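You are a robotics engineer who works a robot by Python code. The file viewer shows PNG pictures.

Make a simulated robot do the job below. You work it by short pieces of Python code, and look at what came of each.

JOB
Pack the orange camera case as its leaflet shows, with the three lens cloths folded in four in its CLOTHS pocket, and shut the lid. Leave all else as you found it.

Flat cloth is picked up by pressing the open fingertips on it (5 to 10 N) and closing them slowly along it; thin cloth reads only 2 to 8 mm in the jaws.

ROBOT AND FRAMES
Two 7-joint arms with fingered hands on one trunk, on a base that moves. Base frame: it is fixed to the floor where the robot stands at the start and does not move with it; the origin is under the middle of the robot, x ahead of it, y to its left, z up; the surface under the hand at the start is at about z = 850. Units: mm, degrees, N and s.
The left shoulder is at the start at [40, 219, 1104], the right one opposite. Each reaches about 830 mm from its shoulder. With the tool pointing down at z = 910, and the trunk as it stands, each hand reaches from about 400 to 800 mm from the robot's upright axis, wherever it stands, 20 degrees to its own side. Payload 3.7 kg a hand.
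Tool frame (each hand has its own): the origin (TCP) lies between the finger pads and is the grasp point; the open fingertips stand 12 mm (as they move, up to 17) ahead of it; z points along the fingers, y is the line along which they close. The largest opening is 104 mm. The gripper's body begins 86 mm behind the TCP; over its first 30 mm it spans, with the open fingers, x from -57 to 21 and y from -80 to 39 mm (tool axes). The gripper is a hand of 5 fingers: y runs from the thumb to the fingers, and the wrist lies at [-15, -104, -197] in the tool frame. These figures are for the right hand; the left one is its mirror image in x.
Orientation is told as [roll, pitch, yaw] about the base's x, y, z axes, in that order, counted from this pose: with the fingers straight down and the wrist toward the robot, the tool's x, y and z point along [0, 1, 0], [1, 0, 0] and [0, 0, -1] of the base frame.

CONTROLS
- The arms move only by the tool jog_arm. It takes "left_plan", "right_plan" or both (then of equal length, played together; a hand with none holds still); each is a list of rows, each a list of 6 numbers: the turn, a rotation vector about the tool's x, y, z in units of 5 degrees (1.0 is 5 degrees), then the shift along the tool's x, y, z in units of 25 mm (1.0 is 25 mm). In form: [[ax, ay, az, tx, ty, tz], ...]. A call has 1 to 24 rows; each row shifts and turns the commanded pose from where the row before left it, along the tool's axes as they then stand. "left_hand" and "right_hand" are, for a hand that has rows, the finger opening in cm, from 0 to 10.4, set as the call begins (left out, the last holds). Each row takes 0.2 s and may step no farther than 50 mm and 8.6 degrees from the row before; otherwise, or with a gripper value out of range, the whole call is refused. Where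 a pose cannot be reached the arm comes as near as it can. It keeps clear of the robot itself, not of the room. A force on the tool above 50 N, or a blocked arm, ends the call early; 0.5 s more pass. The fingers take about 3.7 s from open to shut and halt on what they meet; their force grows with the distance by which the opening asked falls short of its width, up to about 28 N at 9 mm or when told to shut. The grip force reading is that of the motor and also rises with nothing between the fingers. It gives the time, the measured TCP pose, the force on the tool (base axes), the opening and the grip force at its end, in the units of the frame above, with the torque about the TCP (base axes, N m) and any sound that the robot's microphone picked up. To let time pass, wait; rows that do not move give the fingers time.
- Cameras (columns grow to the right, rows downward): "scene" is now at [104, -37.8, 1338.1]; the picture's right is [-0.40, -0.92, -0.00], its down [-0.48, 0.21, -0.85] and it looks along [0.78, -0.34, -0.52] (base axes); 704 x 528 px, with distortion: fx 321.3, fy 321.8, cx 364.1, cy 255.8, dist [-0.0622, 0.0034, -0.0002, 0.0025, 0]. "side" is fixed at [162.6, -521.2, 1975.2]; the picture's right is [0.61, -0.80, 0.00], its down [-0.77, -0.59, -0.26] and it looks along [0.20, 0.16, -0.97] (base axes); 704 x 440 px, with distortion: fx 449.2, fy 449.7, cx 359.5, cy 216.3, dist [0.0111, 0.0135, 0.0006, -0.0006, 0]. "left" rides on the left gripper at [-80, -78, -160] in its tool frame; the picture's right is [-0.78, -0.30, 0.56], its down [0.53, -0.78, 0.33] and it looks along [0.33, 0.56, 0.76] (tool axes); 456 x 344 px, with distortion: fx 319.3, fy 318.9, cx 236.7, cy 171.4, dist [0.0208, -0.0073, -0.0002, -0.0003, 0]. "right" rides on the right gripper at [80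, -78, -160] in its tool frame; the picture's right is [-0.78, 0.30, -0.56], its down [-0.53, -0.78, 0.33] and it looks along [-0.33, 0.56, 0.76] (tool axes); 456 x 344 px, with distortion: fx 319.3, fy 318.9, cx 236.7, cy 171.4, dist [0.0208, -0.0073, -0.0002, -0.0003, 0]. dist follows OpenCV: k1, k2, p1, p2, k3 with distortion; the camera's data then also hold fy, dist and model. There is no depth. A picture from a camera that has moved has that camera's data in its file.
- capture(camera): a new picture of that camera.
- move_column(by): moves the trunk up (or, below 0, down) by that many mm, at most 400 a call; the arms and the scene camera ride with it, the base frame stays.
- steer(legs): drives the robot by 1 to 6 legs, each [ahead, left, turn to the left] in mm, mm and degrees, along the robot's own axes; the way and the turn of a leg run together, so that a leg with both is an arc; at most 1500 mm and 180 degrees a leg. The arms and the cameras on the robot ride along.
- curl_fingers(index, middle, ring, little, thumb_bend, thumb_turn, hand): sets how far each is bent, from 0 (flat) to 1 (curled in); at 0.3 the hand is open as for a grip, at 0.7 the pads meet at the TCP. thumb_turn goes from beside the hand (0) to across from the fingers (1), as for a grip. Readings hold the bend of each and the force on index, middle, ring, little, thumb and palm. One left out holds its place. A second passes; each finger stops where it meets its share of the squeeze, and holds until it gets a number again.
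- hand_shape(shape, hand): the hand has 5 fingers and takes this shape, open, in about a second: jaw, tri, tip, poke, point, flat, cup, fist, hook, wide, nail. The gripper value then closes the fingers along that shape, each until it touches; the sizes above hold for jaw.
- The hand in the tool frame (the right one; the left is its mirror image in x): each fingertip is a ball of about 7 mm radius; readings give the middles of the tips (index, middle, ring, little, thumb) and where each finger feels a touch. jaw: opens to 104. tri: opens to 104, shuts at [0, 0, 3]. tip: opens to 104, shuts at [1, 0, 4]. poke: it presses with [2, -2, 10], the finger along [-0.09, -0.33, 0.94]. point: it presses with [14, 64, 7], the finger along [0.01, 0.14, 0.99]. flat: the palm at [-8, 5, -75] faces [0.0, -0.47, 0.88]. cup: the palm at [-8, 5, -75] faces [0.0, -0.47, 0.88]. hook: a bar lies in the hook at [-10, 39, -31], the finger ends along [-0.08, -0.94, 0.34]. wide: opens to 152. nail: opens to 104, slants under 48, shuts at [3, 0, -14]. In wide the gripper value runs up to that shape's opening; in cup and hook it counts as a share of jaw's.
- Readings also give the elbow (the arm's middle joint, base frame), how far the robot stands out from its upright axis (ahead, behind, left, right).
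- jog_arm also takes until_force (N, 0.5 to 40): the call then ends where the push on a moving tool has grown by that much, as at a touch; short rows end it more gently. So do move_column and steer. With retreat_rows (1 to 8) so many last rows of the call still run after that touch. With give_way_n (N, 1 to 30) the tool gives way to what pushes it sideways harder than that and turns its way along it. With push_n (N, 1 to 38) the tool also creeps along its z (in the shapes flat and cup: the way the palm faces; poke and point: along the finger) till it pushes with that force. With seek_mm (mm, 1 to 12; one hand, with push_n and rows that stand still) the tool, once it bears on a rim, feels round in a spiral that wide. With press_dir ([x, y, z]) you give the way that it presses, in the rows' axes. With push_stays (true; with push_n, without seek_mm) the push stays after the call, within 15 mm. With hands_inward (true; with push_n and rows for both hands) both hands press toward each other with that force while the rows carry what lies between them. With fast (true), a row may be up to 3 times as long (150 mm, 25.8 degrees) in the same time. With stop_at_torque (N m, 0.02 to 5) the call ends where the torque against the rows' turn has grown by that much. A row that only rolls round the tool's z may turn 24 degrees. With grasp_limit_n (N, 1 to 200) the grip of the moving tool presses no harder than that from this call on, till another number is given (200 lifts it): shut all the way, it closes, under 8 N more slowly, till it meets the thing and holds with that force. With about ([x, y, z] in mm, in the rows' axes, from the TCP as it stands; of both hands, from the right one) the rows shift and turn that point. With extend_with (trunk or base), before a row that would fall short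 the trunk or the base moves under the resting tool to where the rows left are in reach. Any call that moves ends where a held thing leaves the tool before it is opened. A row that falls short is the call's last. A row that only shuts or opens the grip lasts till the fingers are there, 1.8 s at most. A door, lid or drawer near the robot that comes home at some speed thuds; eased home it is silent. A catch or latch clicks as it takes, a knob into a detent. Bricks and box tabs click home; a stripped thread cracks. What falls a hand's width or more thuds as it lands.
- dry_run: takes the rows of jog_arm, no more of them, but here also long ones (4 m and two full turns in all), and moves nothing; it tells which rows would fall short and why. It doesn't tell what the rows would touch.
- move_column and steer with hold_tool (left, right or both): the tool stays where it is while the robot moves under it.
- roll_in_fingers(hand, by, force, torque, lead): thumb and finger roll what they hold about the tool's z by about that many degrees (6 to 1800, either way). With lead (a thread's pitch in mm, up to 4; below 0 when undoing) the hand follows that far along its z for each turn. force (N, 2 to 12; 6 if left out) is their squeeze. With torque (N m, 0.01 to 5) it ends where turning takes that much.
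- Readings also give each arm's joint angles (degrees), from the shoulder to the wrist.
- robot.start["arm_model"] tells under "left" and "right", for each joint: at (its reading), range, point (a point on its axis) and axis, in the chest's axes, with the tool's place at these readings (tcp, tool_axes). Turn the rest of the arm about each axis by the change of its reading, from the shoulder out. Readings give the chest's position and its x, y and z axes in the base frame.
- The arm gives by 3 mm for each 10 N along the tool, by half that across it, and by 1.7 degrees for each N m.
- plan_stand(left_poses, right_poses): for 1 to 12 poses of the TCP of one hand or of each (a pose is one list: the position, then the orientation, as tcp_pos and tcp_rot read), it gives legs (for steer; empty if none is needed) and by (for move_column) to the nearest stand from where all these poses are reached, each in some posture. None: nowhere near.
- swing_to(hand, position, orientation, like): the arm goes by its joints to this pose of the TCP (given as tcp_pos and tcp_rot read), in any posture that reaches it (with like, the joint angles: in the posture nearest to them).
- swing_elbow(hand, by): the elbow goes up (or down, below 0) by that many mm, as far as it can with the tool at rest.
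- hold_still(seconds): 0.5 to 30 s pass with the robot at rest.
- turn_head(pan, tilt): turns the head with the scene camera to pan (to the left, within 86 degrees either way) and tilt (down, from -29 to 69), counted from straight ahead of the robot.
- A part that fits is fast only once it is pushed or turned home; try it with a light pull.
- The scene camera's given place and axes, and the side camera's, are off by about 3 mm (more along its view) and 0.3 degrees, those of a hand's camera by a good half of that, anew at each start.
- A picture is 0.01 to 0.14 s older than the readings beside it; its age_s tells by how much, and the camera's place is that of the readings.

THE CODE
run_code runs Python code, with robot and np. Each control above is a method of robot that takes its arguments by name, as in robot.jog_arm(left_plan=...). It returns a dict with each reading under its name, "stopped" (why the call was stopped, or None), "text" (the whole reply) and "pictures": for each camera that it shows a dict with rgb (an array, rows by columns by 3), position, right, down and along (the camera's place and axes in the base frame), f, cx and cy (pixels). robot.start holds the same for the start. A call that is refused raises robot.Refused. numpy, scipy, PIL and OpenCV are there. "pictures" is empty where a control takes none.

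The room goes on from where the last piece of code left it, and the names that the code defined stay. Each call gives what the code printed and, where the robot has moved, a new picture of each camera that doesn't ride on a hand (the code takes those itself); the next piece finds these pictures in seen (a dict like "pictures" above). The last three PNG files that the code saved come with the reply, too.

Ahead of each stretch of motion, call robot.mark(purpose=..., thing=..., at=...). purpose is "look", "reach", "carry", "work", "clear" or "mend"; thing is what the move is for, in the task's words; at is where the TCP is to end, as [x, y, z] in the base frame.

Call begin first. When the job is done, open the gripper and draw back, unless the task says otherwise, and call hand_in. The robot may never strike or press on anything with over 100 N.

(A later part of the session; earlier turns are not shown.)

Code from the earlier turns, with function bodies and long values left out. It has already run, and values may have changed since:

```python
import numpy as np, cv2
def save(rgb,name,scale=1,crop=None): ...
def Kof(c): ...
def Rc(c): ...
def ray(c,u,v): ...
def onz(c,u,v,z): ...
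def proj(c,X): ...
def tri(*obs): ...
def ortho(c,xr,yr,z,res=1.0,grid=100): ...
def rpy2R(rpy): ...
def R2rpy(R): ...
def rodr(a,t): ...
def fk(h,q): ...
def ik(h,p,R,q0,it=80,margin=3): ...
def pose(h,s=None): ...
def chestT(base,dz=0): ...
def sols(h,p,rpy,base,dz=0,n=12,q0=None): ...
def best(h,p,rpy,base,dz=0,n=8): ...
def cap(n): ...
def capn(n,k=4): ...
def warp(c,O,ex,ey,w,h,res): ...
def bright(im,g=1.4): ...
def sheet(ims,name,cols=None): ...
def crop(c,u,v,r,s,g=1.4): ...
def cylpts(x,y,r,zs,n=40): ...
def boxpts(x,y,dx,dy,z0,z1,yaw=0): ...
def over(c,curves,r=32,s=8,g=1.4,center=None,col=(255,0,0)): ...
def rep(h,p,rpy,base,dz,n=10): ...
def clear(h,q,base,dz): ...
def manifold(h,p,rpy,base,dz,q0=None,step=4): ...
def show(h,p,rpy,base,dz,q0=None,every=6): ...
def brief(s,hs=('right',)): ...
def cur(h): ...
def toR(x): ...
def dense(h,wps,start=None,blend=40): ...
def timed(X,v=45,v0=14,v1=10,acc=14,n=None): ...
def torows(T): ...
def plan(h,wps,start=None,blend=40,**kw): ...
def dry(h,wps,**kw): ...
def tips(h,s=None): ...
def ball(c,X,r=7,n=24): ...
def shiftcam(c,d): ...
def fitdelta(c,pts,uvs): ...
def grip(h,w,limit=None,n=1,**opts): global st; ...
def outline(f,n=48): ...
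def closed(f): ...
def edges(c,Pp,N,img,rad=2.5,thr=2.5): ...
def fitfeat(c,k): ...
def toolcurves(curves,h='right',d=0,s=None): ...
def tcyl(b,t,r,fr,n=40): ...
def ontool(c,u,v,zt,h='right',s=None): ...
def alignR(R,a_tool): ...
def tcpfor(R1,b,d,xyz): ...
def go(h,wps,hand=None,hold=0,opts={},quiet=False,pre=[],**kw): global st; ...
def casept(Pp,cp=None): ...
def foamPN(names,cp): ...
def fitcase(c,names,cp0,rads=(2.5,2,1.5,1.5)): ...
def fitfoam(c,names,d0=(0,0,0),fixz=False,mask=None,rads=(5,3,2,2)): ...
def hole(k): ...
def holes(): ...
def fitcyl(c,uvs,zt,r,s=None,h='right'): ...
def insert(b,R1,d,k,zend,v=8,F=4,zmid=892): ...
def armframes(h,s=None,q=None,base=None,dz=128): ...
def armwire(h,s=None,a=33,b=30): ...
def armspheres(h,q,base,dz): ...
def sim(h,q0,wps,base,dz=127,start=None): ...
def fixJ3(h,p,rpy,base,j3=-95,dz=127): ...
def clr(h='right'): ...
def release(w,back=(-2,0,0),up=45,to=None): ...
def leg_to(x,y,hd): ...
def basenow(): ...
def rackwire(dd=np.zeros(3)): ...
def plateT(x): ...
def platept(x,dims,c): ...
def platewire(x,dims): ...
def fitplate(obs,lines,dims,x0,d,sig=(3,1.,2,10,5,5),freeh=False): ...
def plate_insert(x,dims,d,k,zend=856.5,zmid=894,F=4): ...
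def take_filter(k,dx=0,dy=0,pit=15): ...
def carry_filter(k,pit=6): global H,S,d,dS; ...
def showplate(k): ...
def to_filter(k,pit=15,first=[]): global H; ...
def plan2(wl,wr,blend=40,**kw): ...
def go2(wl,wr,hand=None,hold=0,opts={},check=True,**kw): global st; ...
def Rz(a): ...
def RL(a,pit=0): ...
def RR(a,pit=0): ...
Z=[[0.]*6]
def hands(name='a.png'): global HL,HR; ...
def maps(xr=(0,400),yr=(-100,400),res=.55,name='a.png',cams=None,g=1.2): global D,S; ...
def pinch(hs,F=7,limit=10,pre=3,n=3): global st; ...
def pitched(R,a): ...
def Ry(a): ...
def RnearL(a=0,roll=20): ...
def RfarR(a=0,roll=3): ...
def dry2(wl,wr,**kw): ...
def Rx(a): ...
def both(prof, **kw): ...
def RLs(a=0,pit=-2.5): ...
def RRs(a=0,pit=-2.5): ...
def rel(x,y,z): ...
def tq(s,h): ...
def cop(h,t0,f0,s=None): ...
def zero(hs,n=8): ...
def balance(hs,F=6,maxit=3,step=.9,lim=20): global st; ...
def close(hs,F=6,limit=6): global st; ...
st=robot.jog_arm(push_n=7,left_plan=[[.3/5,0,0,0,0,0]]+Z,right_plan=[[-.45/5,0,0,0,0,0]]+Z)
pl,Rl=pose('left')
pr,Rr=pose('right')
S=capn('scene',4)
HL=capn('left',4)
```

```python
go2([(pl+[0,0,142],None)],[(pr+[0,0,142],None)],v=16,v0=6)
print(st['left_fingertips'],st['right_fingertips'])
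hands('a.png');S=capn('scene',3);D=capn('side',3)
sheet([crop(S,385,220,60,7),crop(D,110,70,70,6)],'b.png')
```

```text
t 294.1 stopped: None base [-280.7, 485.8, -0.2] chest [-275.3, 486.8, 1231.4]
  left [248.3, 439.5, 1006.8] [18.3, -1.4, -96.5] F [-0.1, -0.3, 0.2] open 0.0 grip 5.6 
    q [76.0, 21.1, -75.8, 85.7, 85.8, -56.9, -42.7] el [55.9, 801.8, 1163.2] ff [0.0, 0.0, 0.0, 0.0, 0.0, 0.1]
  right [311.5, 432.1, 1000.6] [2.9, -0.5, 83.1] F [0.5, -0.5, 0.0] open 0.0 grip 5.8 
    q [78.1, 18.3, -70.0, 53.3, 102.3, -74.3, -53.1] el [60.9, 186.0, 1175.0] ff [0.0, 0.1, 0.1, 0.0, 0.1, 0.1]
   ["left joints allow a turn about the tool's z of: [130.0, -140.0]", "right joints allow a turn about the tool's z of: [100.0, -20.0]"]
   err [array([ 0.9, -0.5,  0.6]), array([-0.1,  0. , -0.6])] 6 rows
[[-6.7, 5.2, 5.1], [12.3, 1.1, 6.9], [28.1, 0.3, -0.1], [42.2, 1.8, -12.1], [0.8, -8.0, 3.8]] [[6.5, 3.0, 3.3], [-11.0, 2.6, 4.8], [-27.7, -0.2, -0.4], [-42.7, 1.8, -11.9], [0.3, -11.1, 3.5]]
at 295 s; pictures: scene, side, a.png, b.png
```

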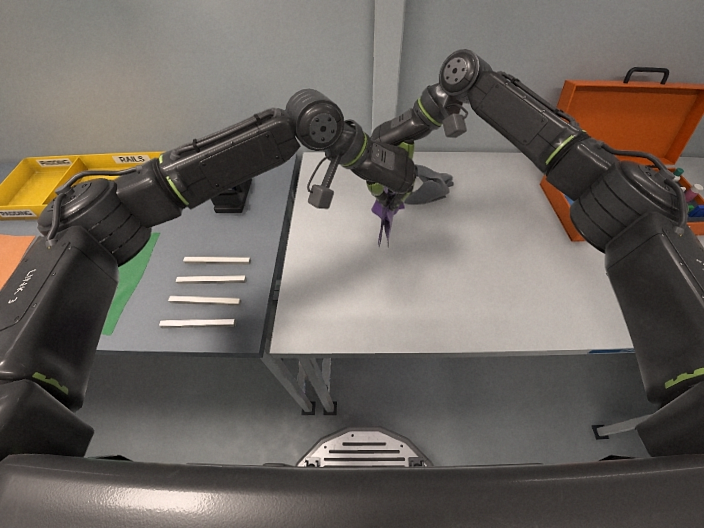

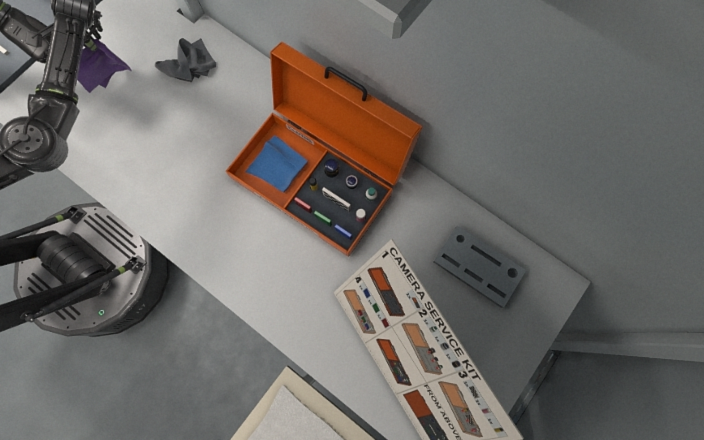

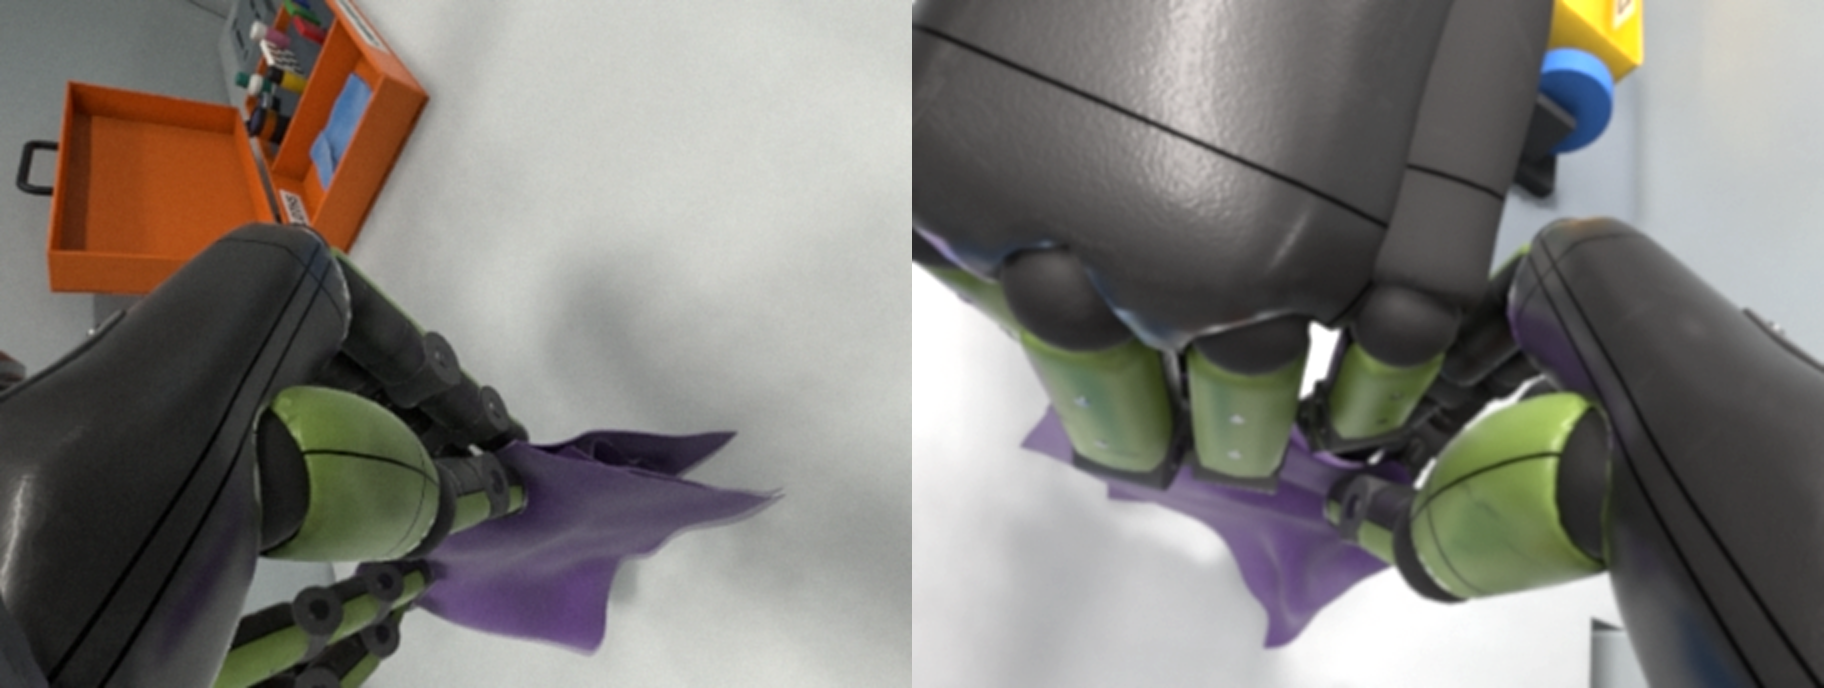

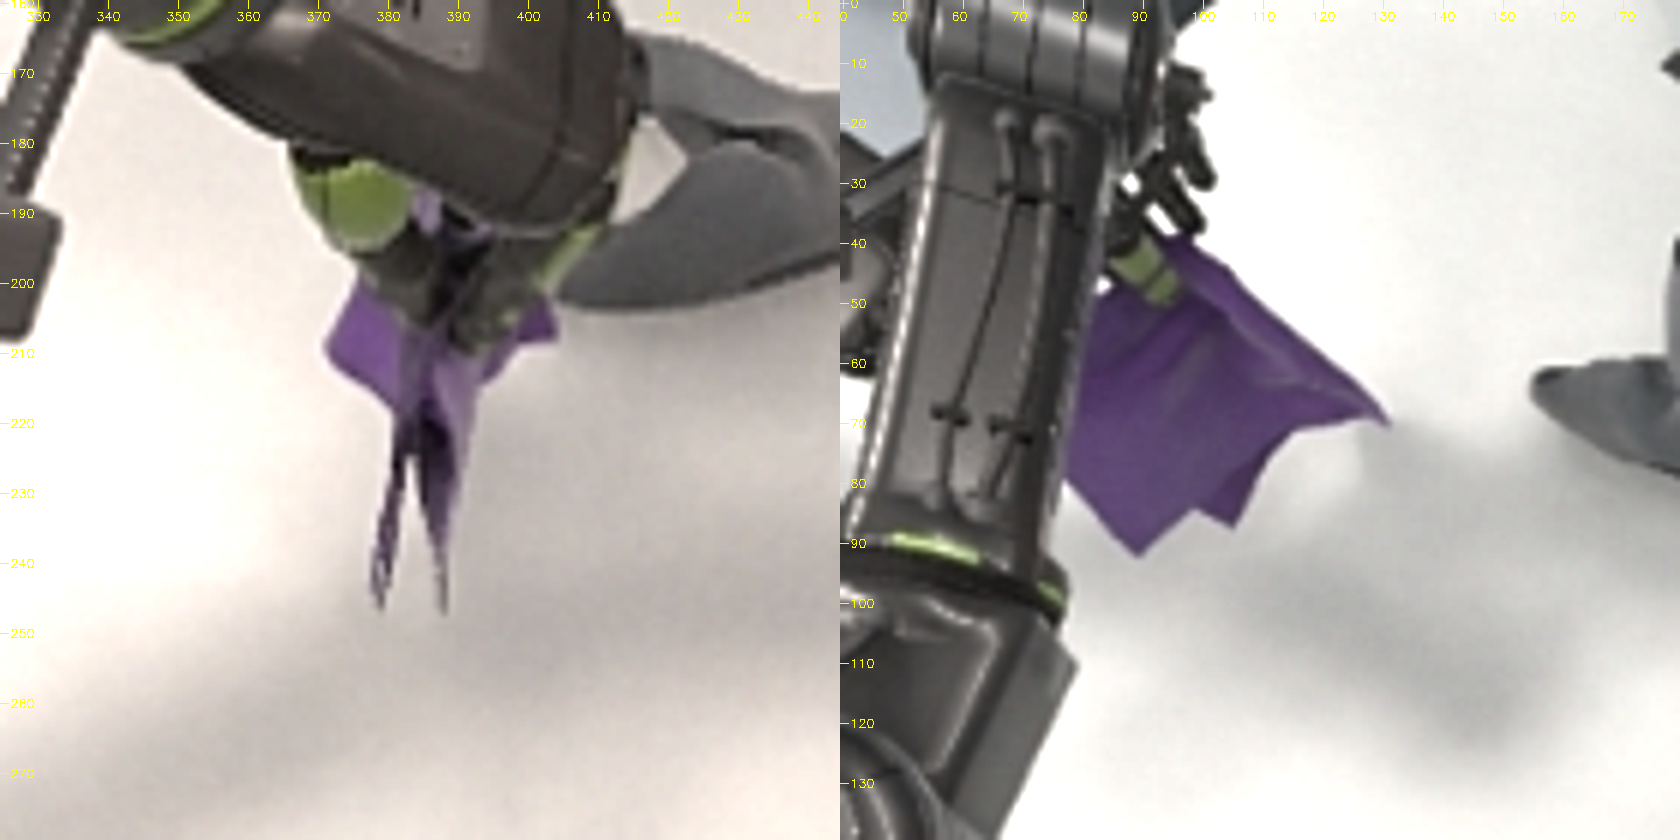

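```python
pl,Rl=pose('left');pr,Rr=pose('right')
dry2([(pl+[-10,-90,-45],Rl),(pl+[-19,-174,-113],Rx(8)@Rl)],[(pr+[-10,-90,-45],Rr),(pr+[-19,-174,-110],Rx(8)@Rr)])
bx,by,bh=st['robot x, y, heading'];m=(pl+pr)/2;r=Rz(-bh)@np.array([m[0]-bx,m[1]-by,0]);hd=8.5
b=np.array([372,52,0])-Rz(hd)@r;print(b)
robot.mark(purpose='carry',thing='purple lens cloth',at=[348,-122,893])
st=robot.steer(legs=[leg_to(b[0],b[1],hd)]);brief(st,('left','right'))
print(st['left_fingertips'],st['right_fingertips'],clr('right'),clr('left'))
hands('a.png');maps((230,560),(-260,160),.5,'b.png')
```

```text
7 every row is in reach
left fingertips at the last pose, as now bent (base frame): [[224.0, 262.0, 886.0], [242.0, 263.0, 891.0], [256.0, 262.0, 902.0], [265.0, 257.0, 917.0], [233.0, 274.0, 891.0]]
right fingertips at the last pose, as now bent (base frame): [[287.0, 262.0, 888.0], [303.0, 261.0, 887.0], [320.0, 255.0, 889.0], [336.0, 254.0, 900.0], [291.0, 248.0, 887.0]]
[-189.7   16.6    0. ]
t 298.2 stopped: None base [-189.4, 18.7, 8.2] chest [-184.1, 19.8, 1231.5]
  left [340.3, 51.3, 1006.0] [18.3, -1.3, -88.0] F [0.3, -0.4, 0.4] open 0.0 grip 5.4 
    q [75.9, 21.2, -75.8, 85.8, 85.8, -56.8, -42.7] el [96.0, 381.0, 1163.0] ff [0.0, 0.0, 0.1, 0.0, 0.0, 0.0]
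  right [404.3, 53.0, 1000.8] [2.9, -0.6, 91.6] F [0.2, -0.4, 0.2] open 0.0 grip 5.9 
    q [78.1, 18.3, -70.0, 53.3, 102.3, -74.3, -53.1] el [192.9, -228.1, 1175.0] ff [0.0, 0.0, 0.0, 0.0, 0.0, 0.0]
[[-6.7, 5.2, 5.1], [12.3, 1.1, 6.9], [28.1, 0.3, -0.1], [42.2, 1.8, -12.1], [0.8, -8.0, 3.8]] [[6.5, 3.0, 3.3], [-11.0, 2.6, 4.8], [-27.7, -0.2, -0.4], [-42.7, 1.8, -11.9], [0.3, -11.1, 3.5]] [221.  69.] [451. 152.]
at 299 s; pictures: scene, side, a.png, b.png
```

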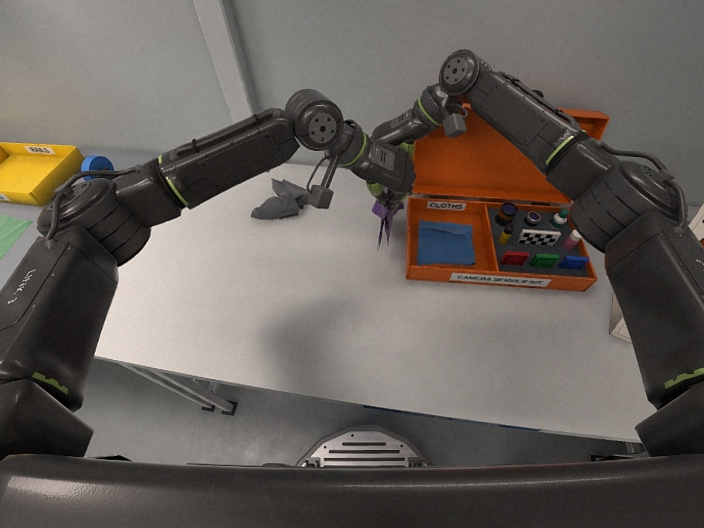

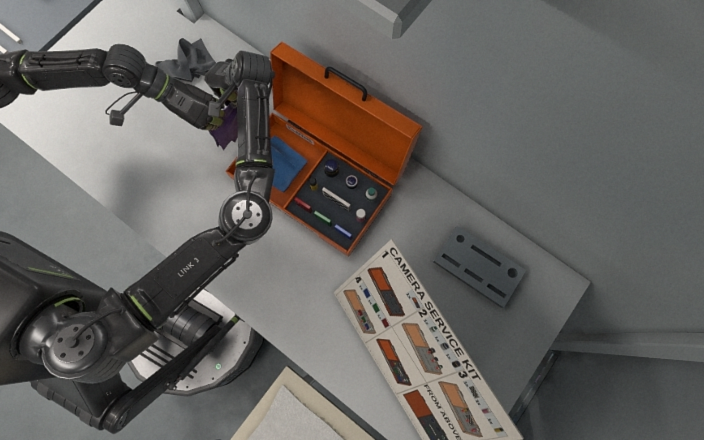

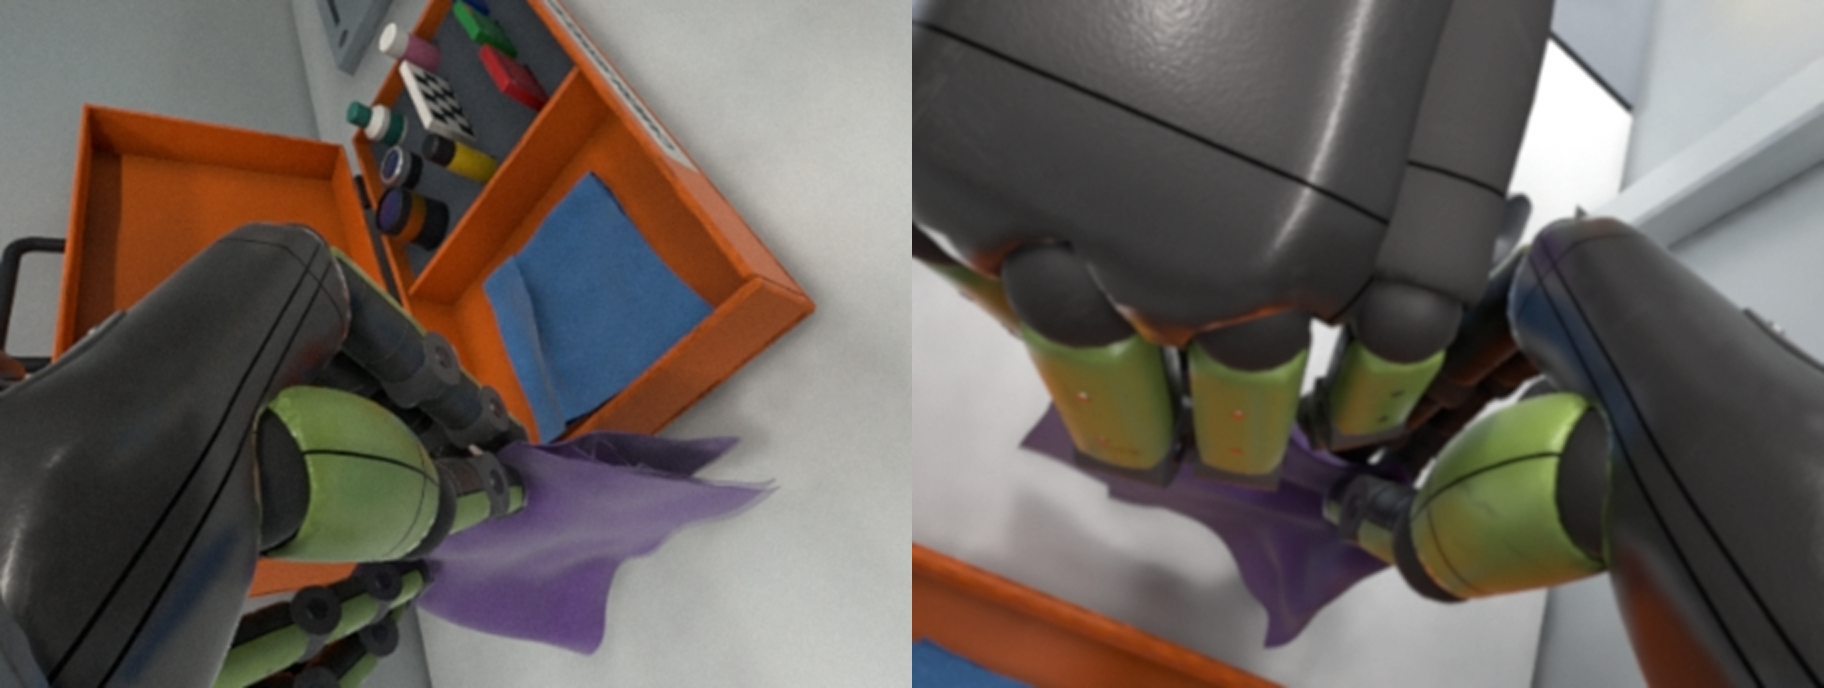

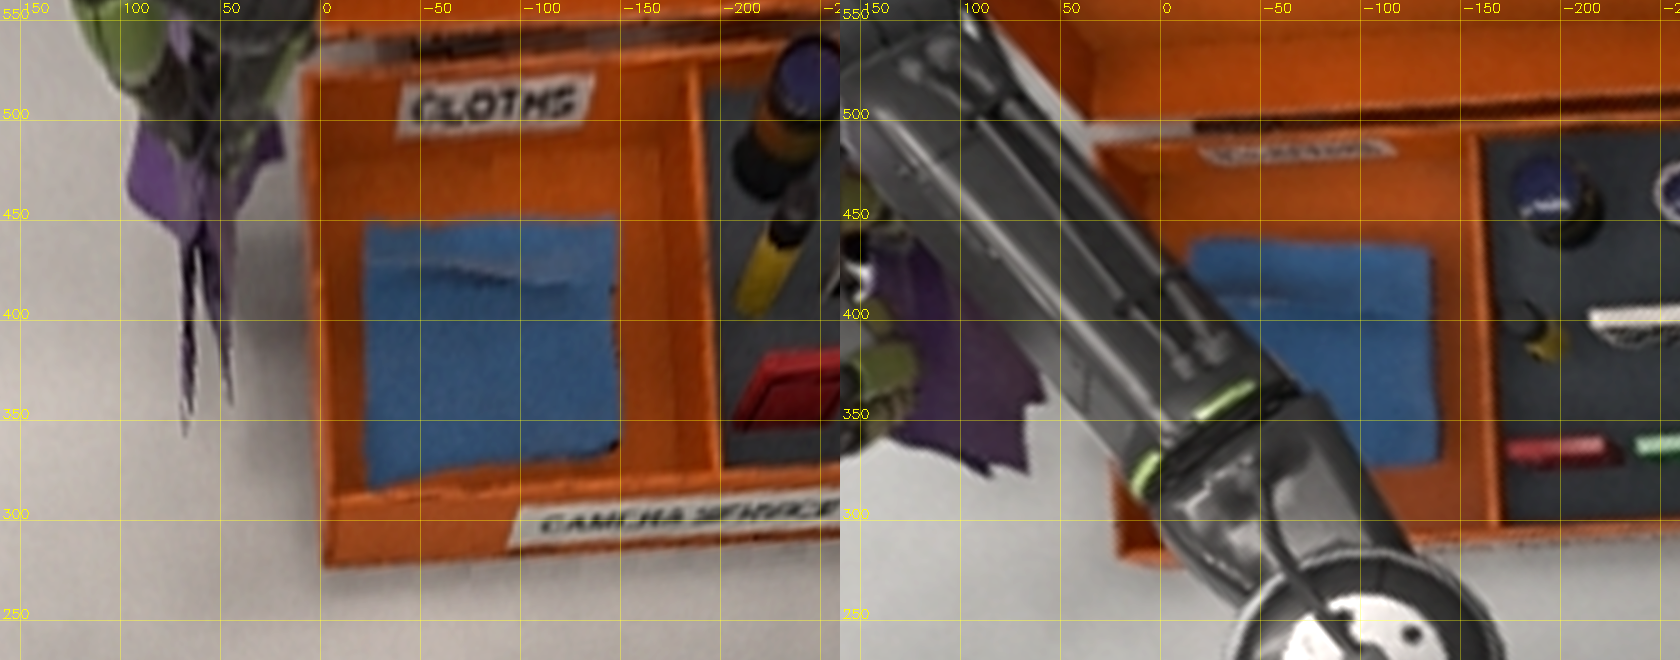

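```python
pl,Rl=pose('left');pr,Rr=pose('right');ym=(pl[1]+pr[1])/2;zm=(pl[2]+pr[2])/2
def both(prof,**kw):
    wl=[((pl[0]+dx,y+(pl[1]-ym),z+(pl[2]-zm)),Rx(a)@Rl) for dx,y,z,a in prof]
    wr=[((pr[0]+dx,y+(pr[1]-ym),z+(pr[2]-zm)),Rx(a)@Rr) for dx,y,z,a in prof]
    return go2(wl,wr,**kw)
both([(0,46,970,0),(2,-3,956,2),(5,-55,944,4),(7,-90,934,6)],v=15,blend=20)
print(st['left_fingertips'],st['right_fingertips'],clr('right'),clr('left'))
hands('a.png');maps((230,560),(-260,160),.5,'b.png')
```

```text
t 301.9 stopped: None base [-189.4, 18.7, 8.2] chest [-184.2, 18.7, 1231.2]
  left [347.0, -90.7, 936.1] [18.5, 4.7, -88.0] F [0.6, 0.1, 0.1] open 0.0 grip 5.7 
    q [76.3, -5.0, -87.6, 63.2, 78.2, -50.5, -35.9] el [128.0, 240.1, 1157.8] ff [0.0, 0.1, 0.1, 0.0, 0.0, 0.1]
  right [410.7, -88.6, 930.9] [2.7, -6.7, 91.6] F [-0.2, -0.3, 0.3] open 0.0 grip 5.6 
    q [67.0, 33.7, -63.8, 52.9, 109.6, -75.8, -73.5] el [158.9, -312.9, 1133.1] ff [0.0, 0.0, 0.1, 0.0, 0.1, 0.0]
   ["left joints allow a turn about the tool's z of: [30.0, -100.0]", "right joints allow a turn about the tool's z of: [100.0, -20.0]"]
   err [array([-0.3,  0.1, -0.5]), array([-0.6,  0.6, -0.5])] 12 rows
[[-6.7, 5.2, 5.1], [12.3, 1.1, 6.9], [28.1, 0.3, -0.1], [42.2, 1.8, -12.1], [0.8, -8.0, 3.8]] [[6.5, 3.0, 3.3], [-11.0, 2.6, 4.8], [-27.7, -0.2, -0.4], [-42.7, 1.8, -11.9], [0.3, -11.1, 3.5]] [138.  48.] [301. 134.]
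at 302 s; pictures: scene, side, a.png, b.png
```

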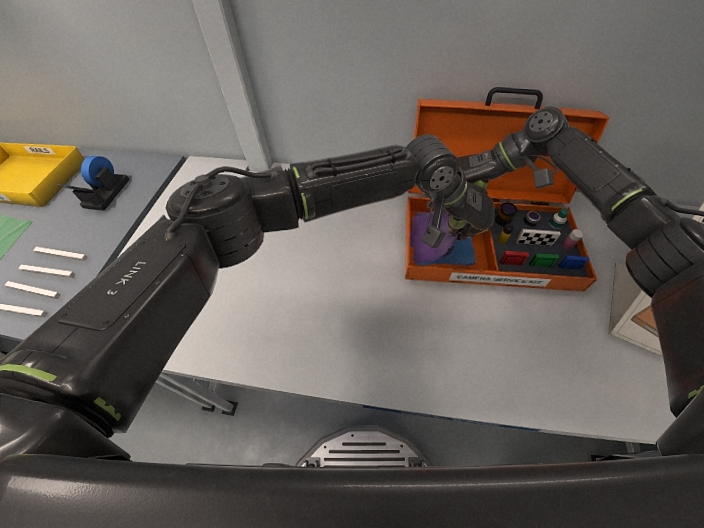

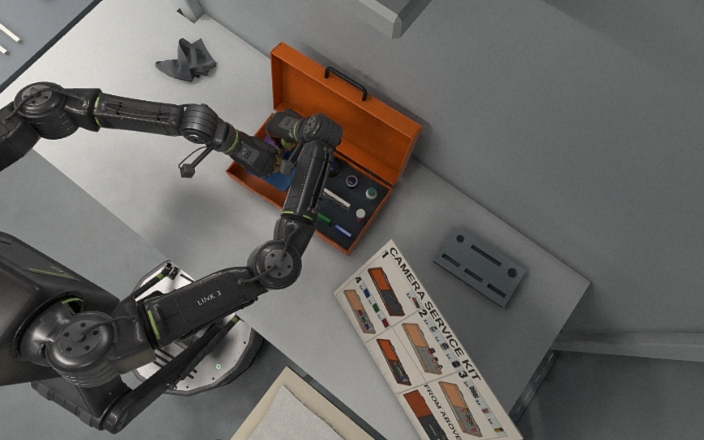

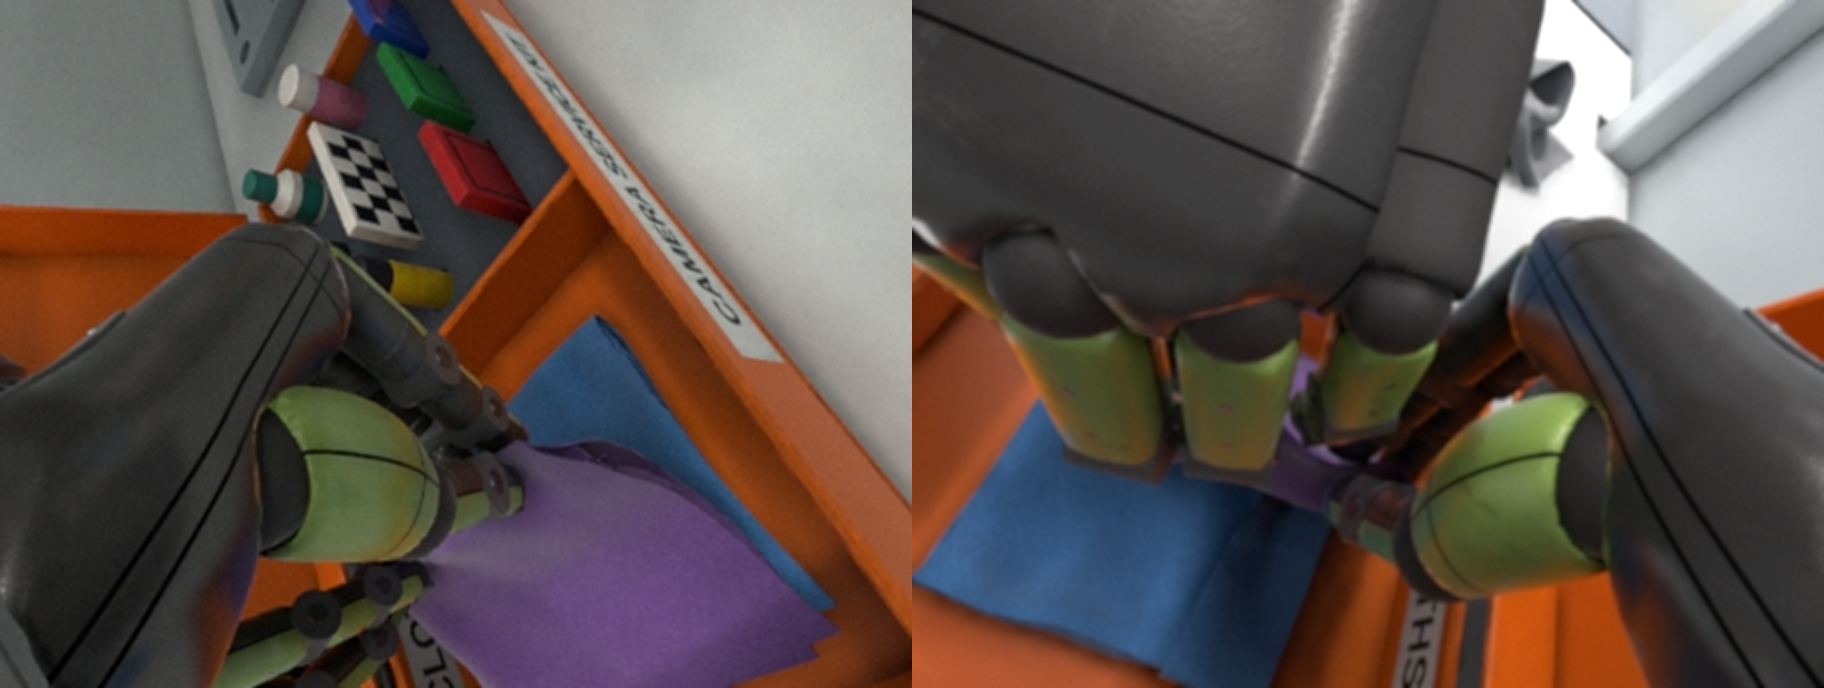

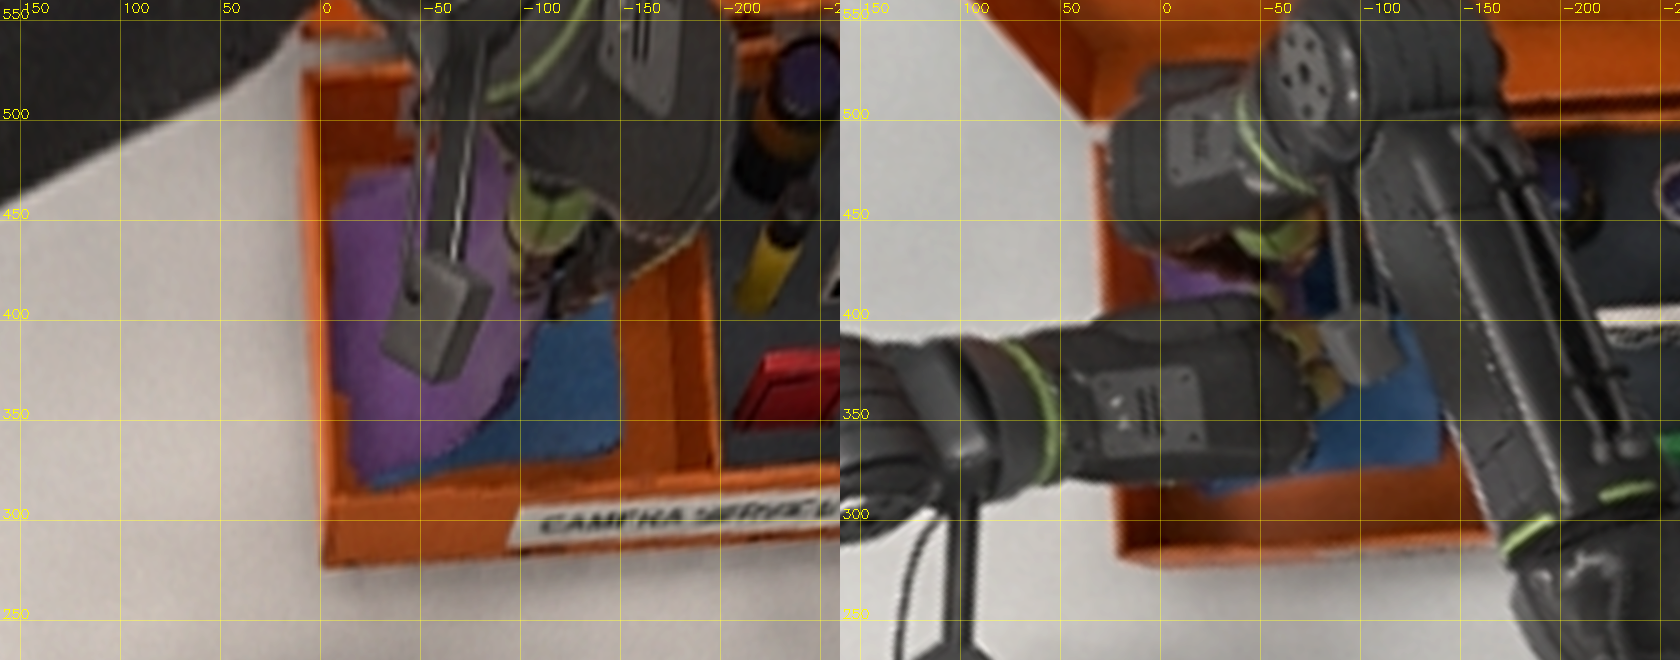

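```python
both([(9,-110,910,8),(10,-119,891,8)],v=12,blend=15)
hands('a.png');maps((230,560),(-260,160),.5,'b.png')
```

```text
t 304.2 stopped: None base [-189.4, 18.7, 8.2] chest [-184.2, 18.0, 1231.1]
  left [350.7, -120.5, 894.3] [18.6, 6.4, -88.0] F [1.6, -0.2, 0.3] open 0.0 grip 6.2 
    q [72.3, -13.4, -88.9, 50.6, 77.1, -48.2, -40.5] el [119.2, 192.9, 1139.0] ff [0.1, 0.0, 0.0, 0.1, 0.0, 0.0]
  right [415.2, -118.2, 889.1] [2.5, -8.3, 91.6] F [-1.4, -0.1, 0.5] open 0.0 grip 6.3 
    q [63.5, 32.4, -61.5, 43.6, 110.8, -77.0, -83.9] el [155.0, -308.0, 1116.1] ff [0.0, 0.0, 0.1, 0.0, 0.1, 0.0]
   ["left joints allow a turn about the tool's z of: [20.0, -80.0]", "right joints allow a turn about the tool's z of: [100.0, -10.0]"]
   err [array([ 0.4, -0.7,  0.7]), array([ 0.9, -0.1,  0.7])] 5 rows
at 304 s; pictures: scene, side, a.png, b.png
```

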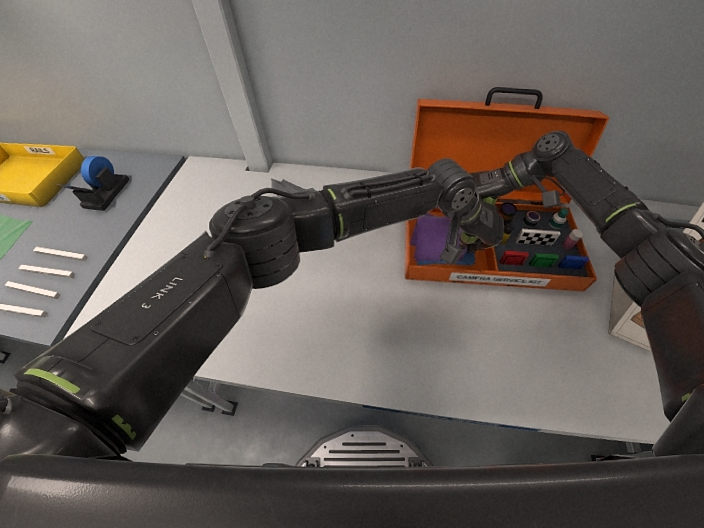

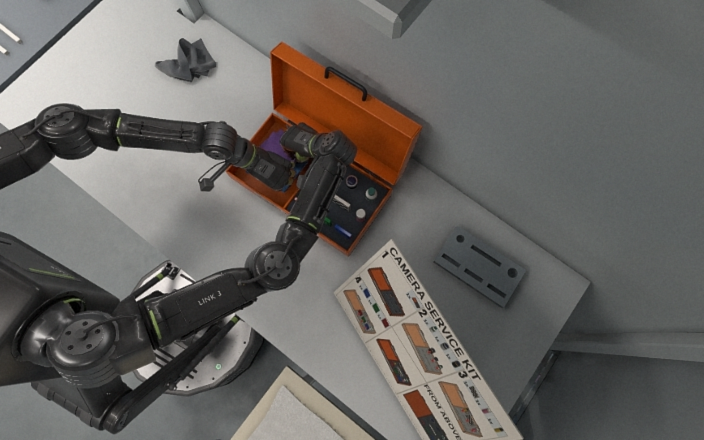

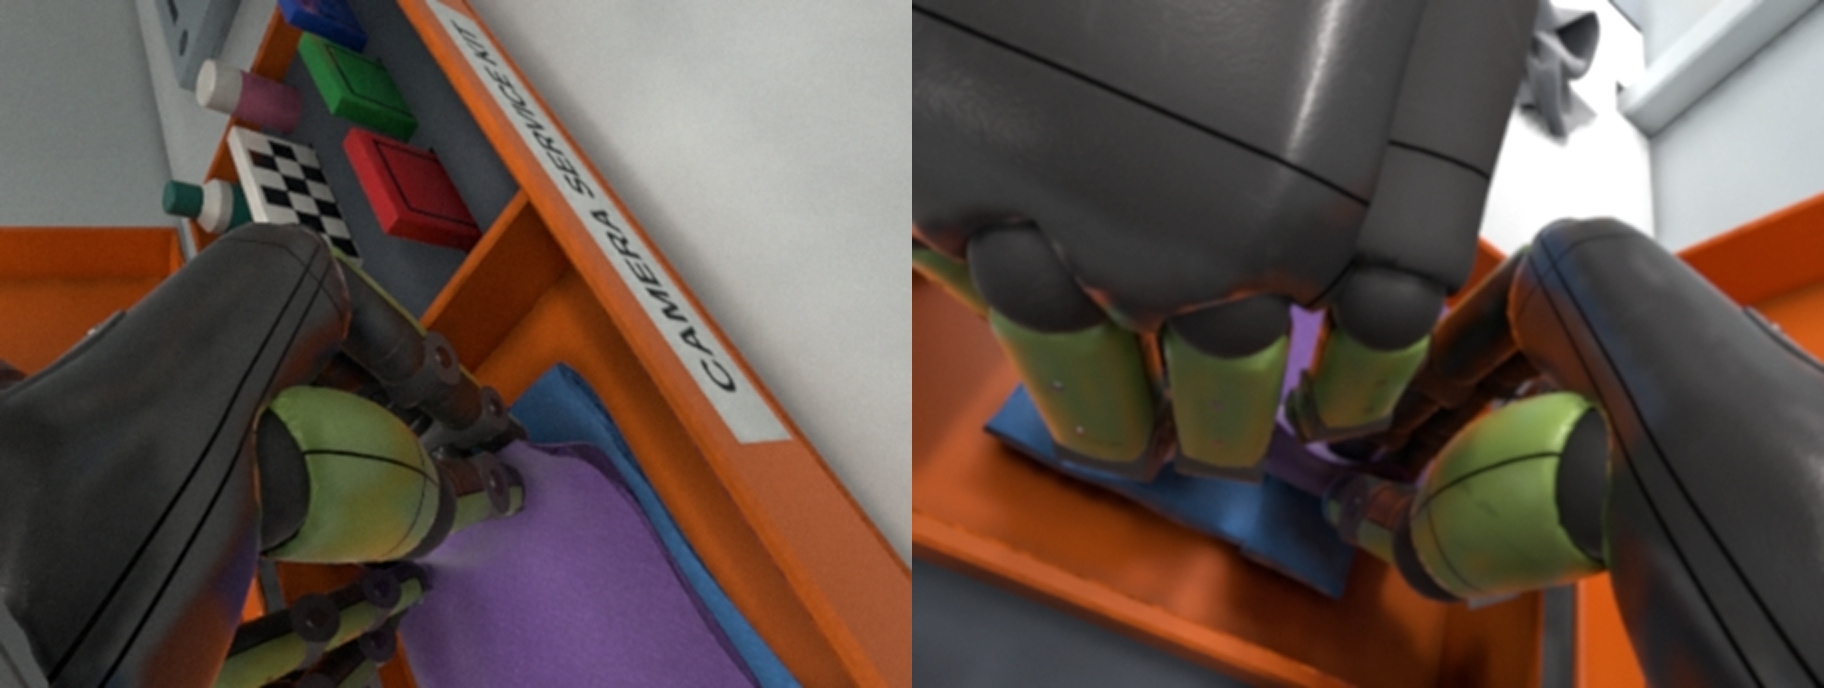

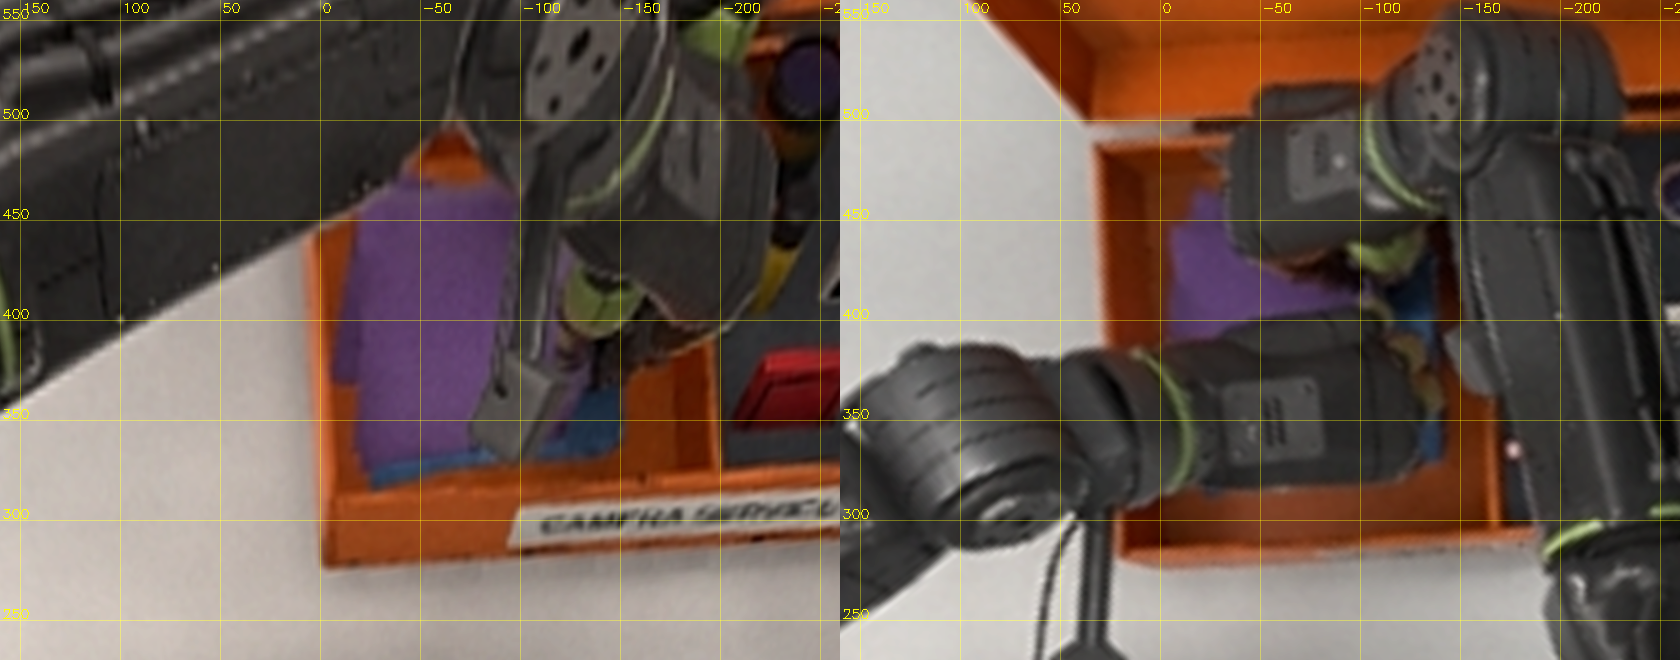

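```python
robot.mark(purpose='clear',thing='purple lens cloth',at=[348,-118,955])
st=robot.jog_arm(left_plan=Z,right_plan=Z,left_hand=2.2,right_hand=2.2);brief(st,('left','right'))
both([(10,-127,906,8),(8,-120,955,4)],v=14,blend=10)
hands('a.png');maps((230,560),(-260,160),.5,'b.png')
```

```text
t 305.4 stopped: None base [-189.4, 18.7, 8.2] chest [-184.2, 18.0, 1231.1]
  left [350.4, -120.7, 894.4] [18.6, 6.4, -88.0] F [0.2, -0.1, 0.3] open 24.0 grip 0.0 
    q [72.3, -13.4, -88.9, 50.7, 77.1, -48.2, -40.4] el [118.9, 192.9, 1140.0] ff [0.0, 0.0, 0.0, 0.0, 0.0, 0.1]
  right [415.6, -118.3, 889.2] [2.5, -8.3, 91.6] F [0.2, 0.0, 0.3] open 20.8 grip 0.1 
    q [63.5, 32.4, -61.5, 43.5, 110.8, -77.0, -84.0] el [155.0, -308.1, 1117.0] ff [0.1, 0.1, 0.1, 0.1, 0.1, 0.0]
   ["left joints allow a turn about the tool's z of: [20.0, -80.0]", "right joints allow a turn about the tool's z of: [100.0, -10.0]"]
t 306.9 stopped: None base [-189.4, 18.7, 8.2] chest [-184.4, 18.4, 1231.7]
  left [348.3, -120.4, 958.1] [18.5, 3.2, -88.1] F [0.2, 0.0, 0.5] open 24.0 grip 0.1 
    q [76.9, -9.4, -84.5, 59.2, 78.0, -52.0, -36.2] el [127.9, 216.0, 1163.9] ff [0.0, 0.1, 0.1, 0.0, 0.0, 0.0]
  right [412.3, -119.2, 952.3] [3.1, -4.8, 91.6] F [-0.2, -0.4, 0.3] open 20.8 grip 0.0 
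    q [69.3, 36.4, -63.8, 53.1, 109.4, -79.8, -73.2] el [156.9, -325.8, 1146.9] ff [0.0, 0.0, 0.0, 0.0, 0.0, 0.1]
   ["left joints allow a turn about the tool's z of: [30.0, -90.0]", "right joints allow a turn about the tool's z of: [100.0, -20.0]"]
   err [array([0. , 0.4, 0.5]), array([ 0. , -0. , -0.1])] 5 rows
at 307 s; pictures: scene, side, a.png, b.png
```

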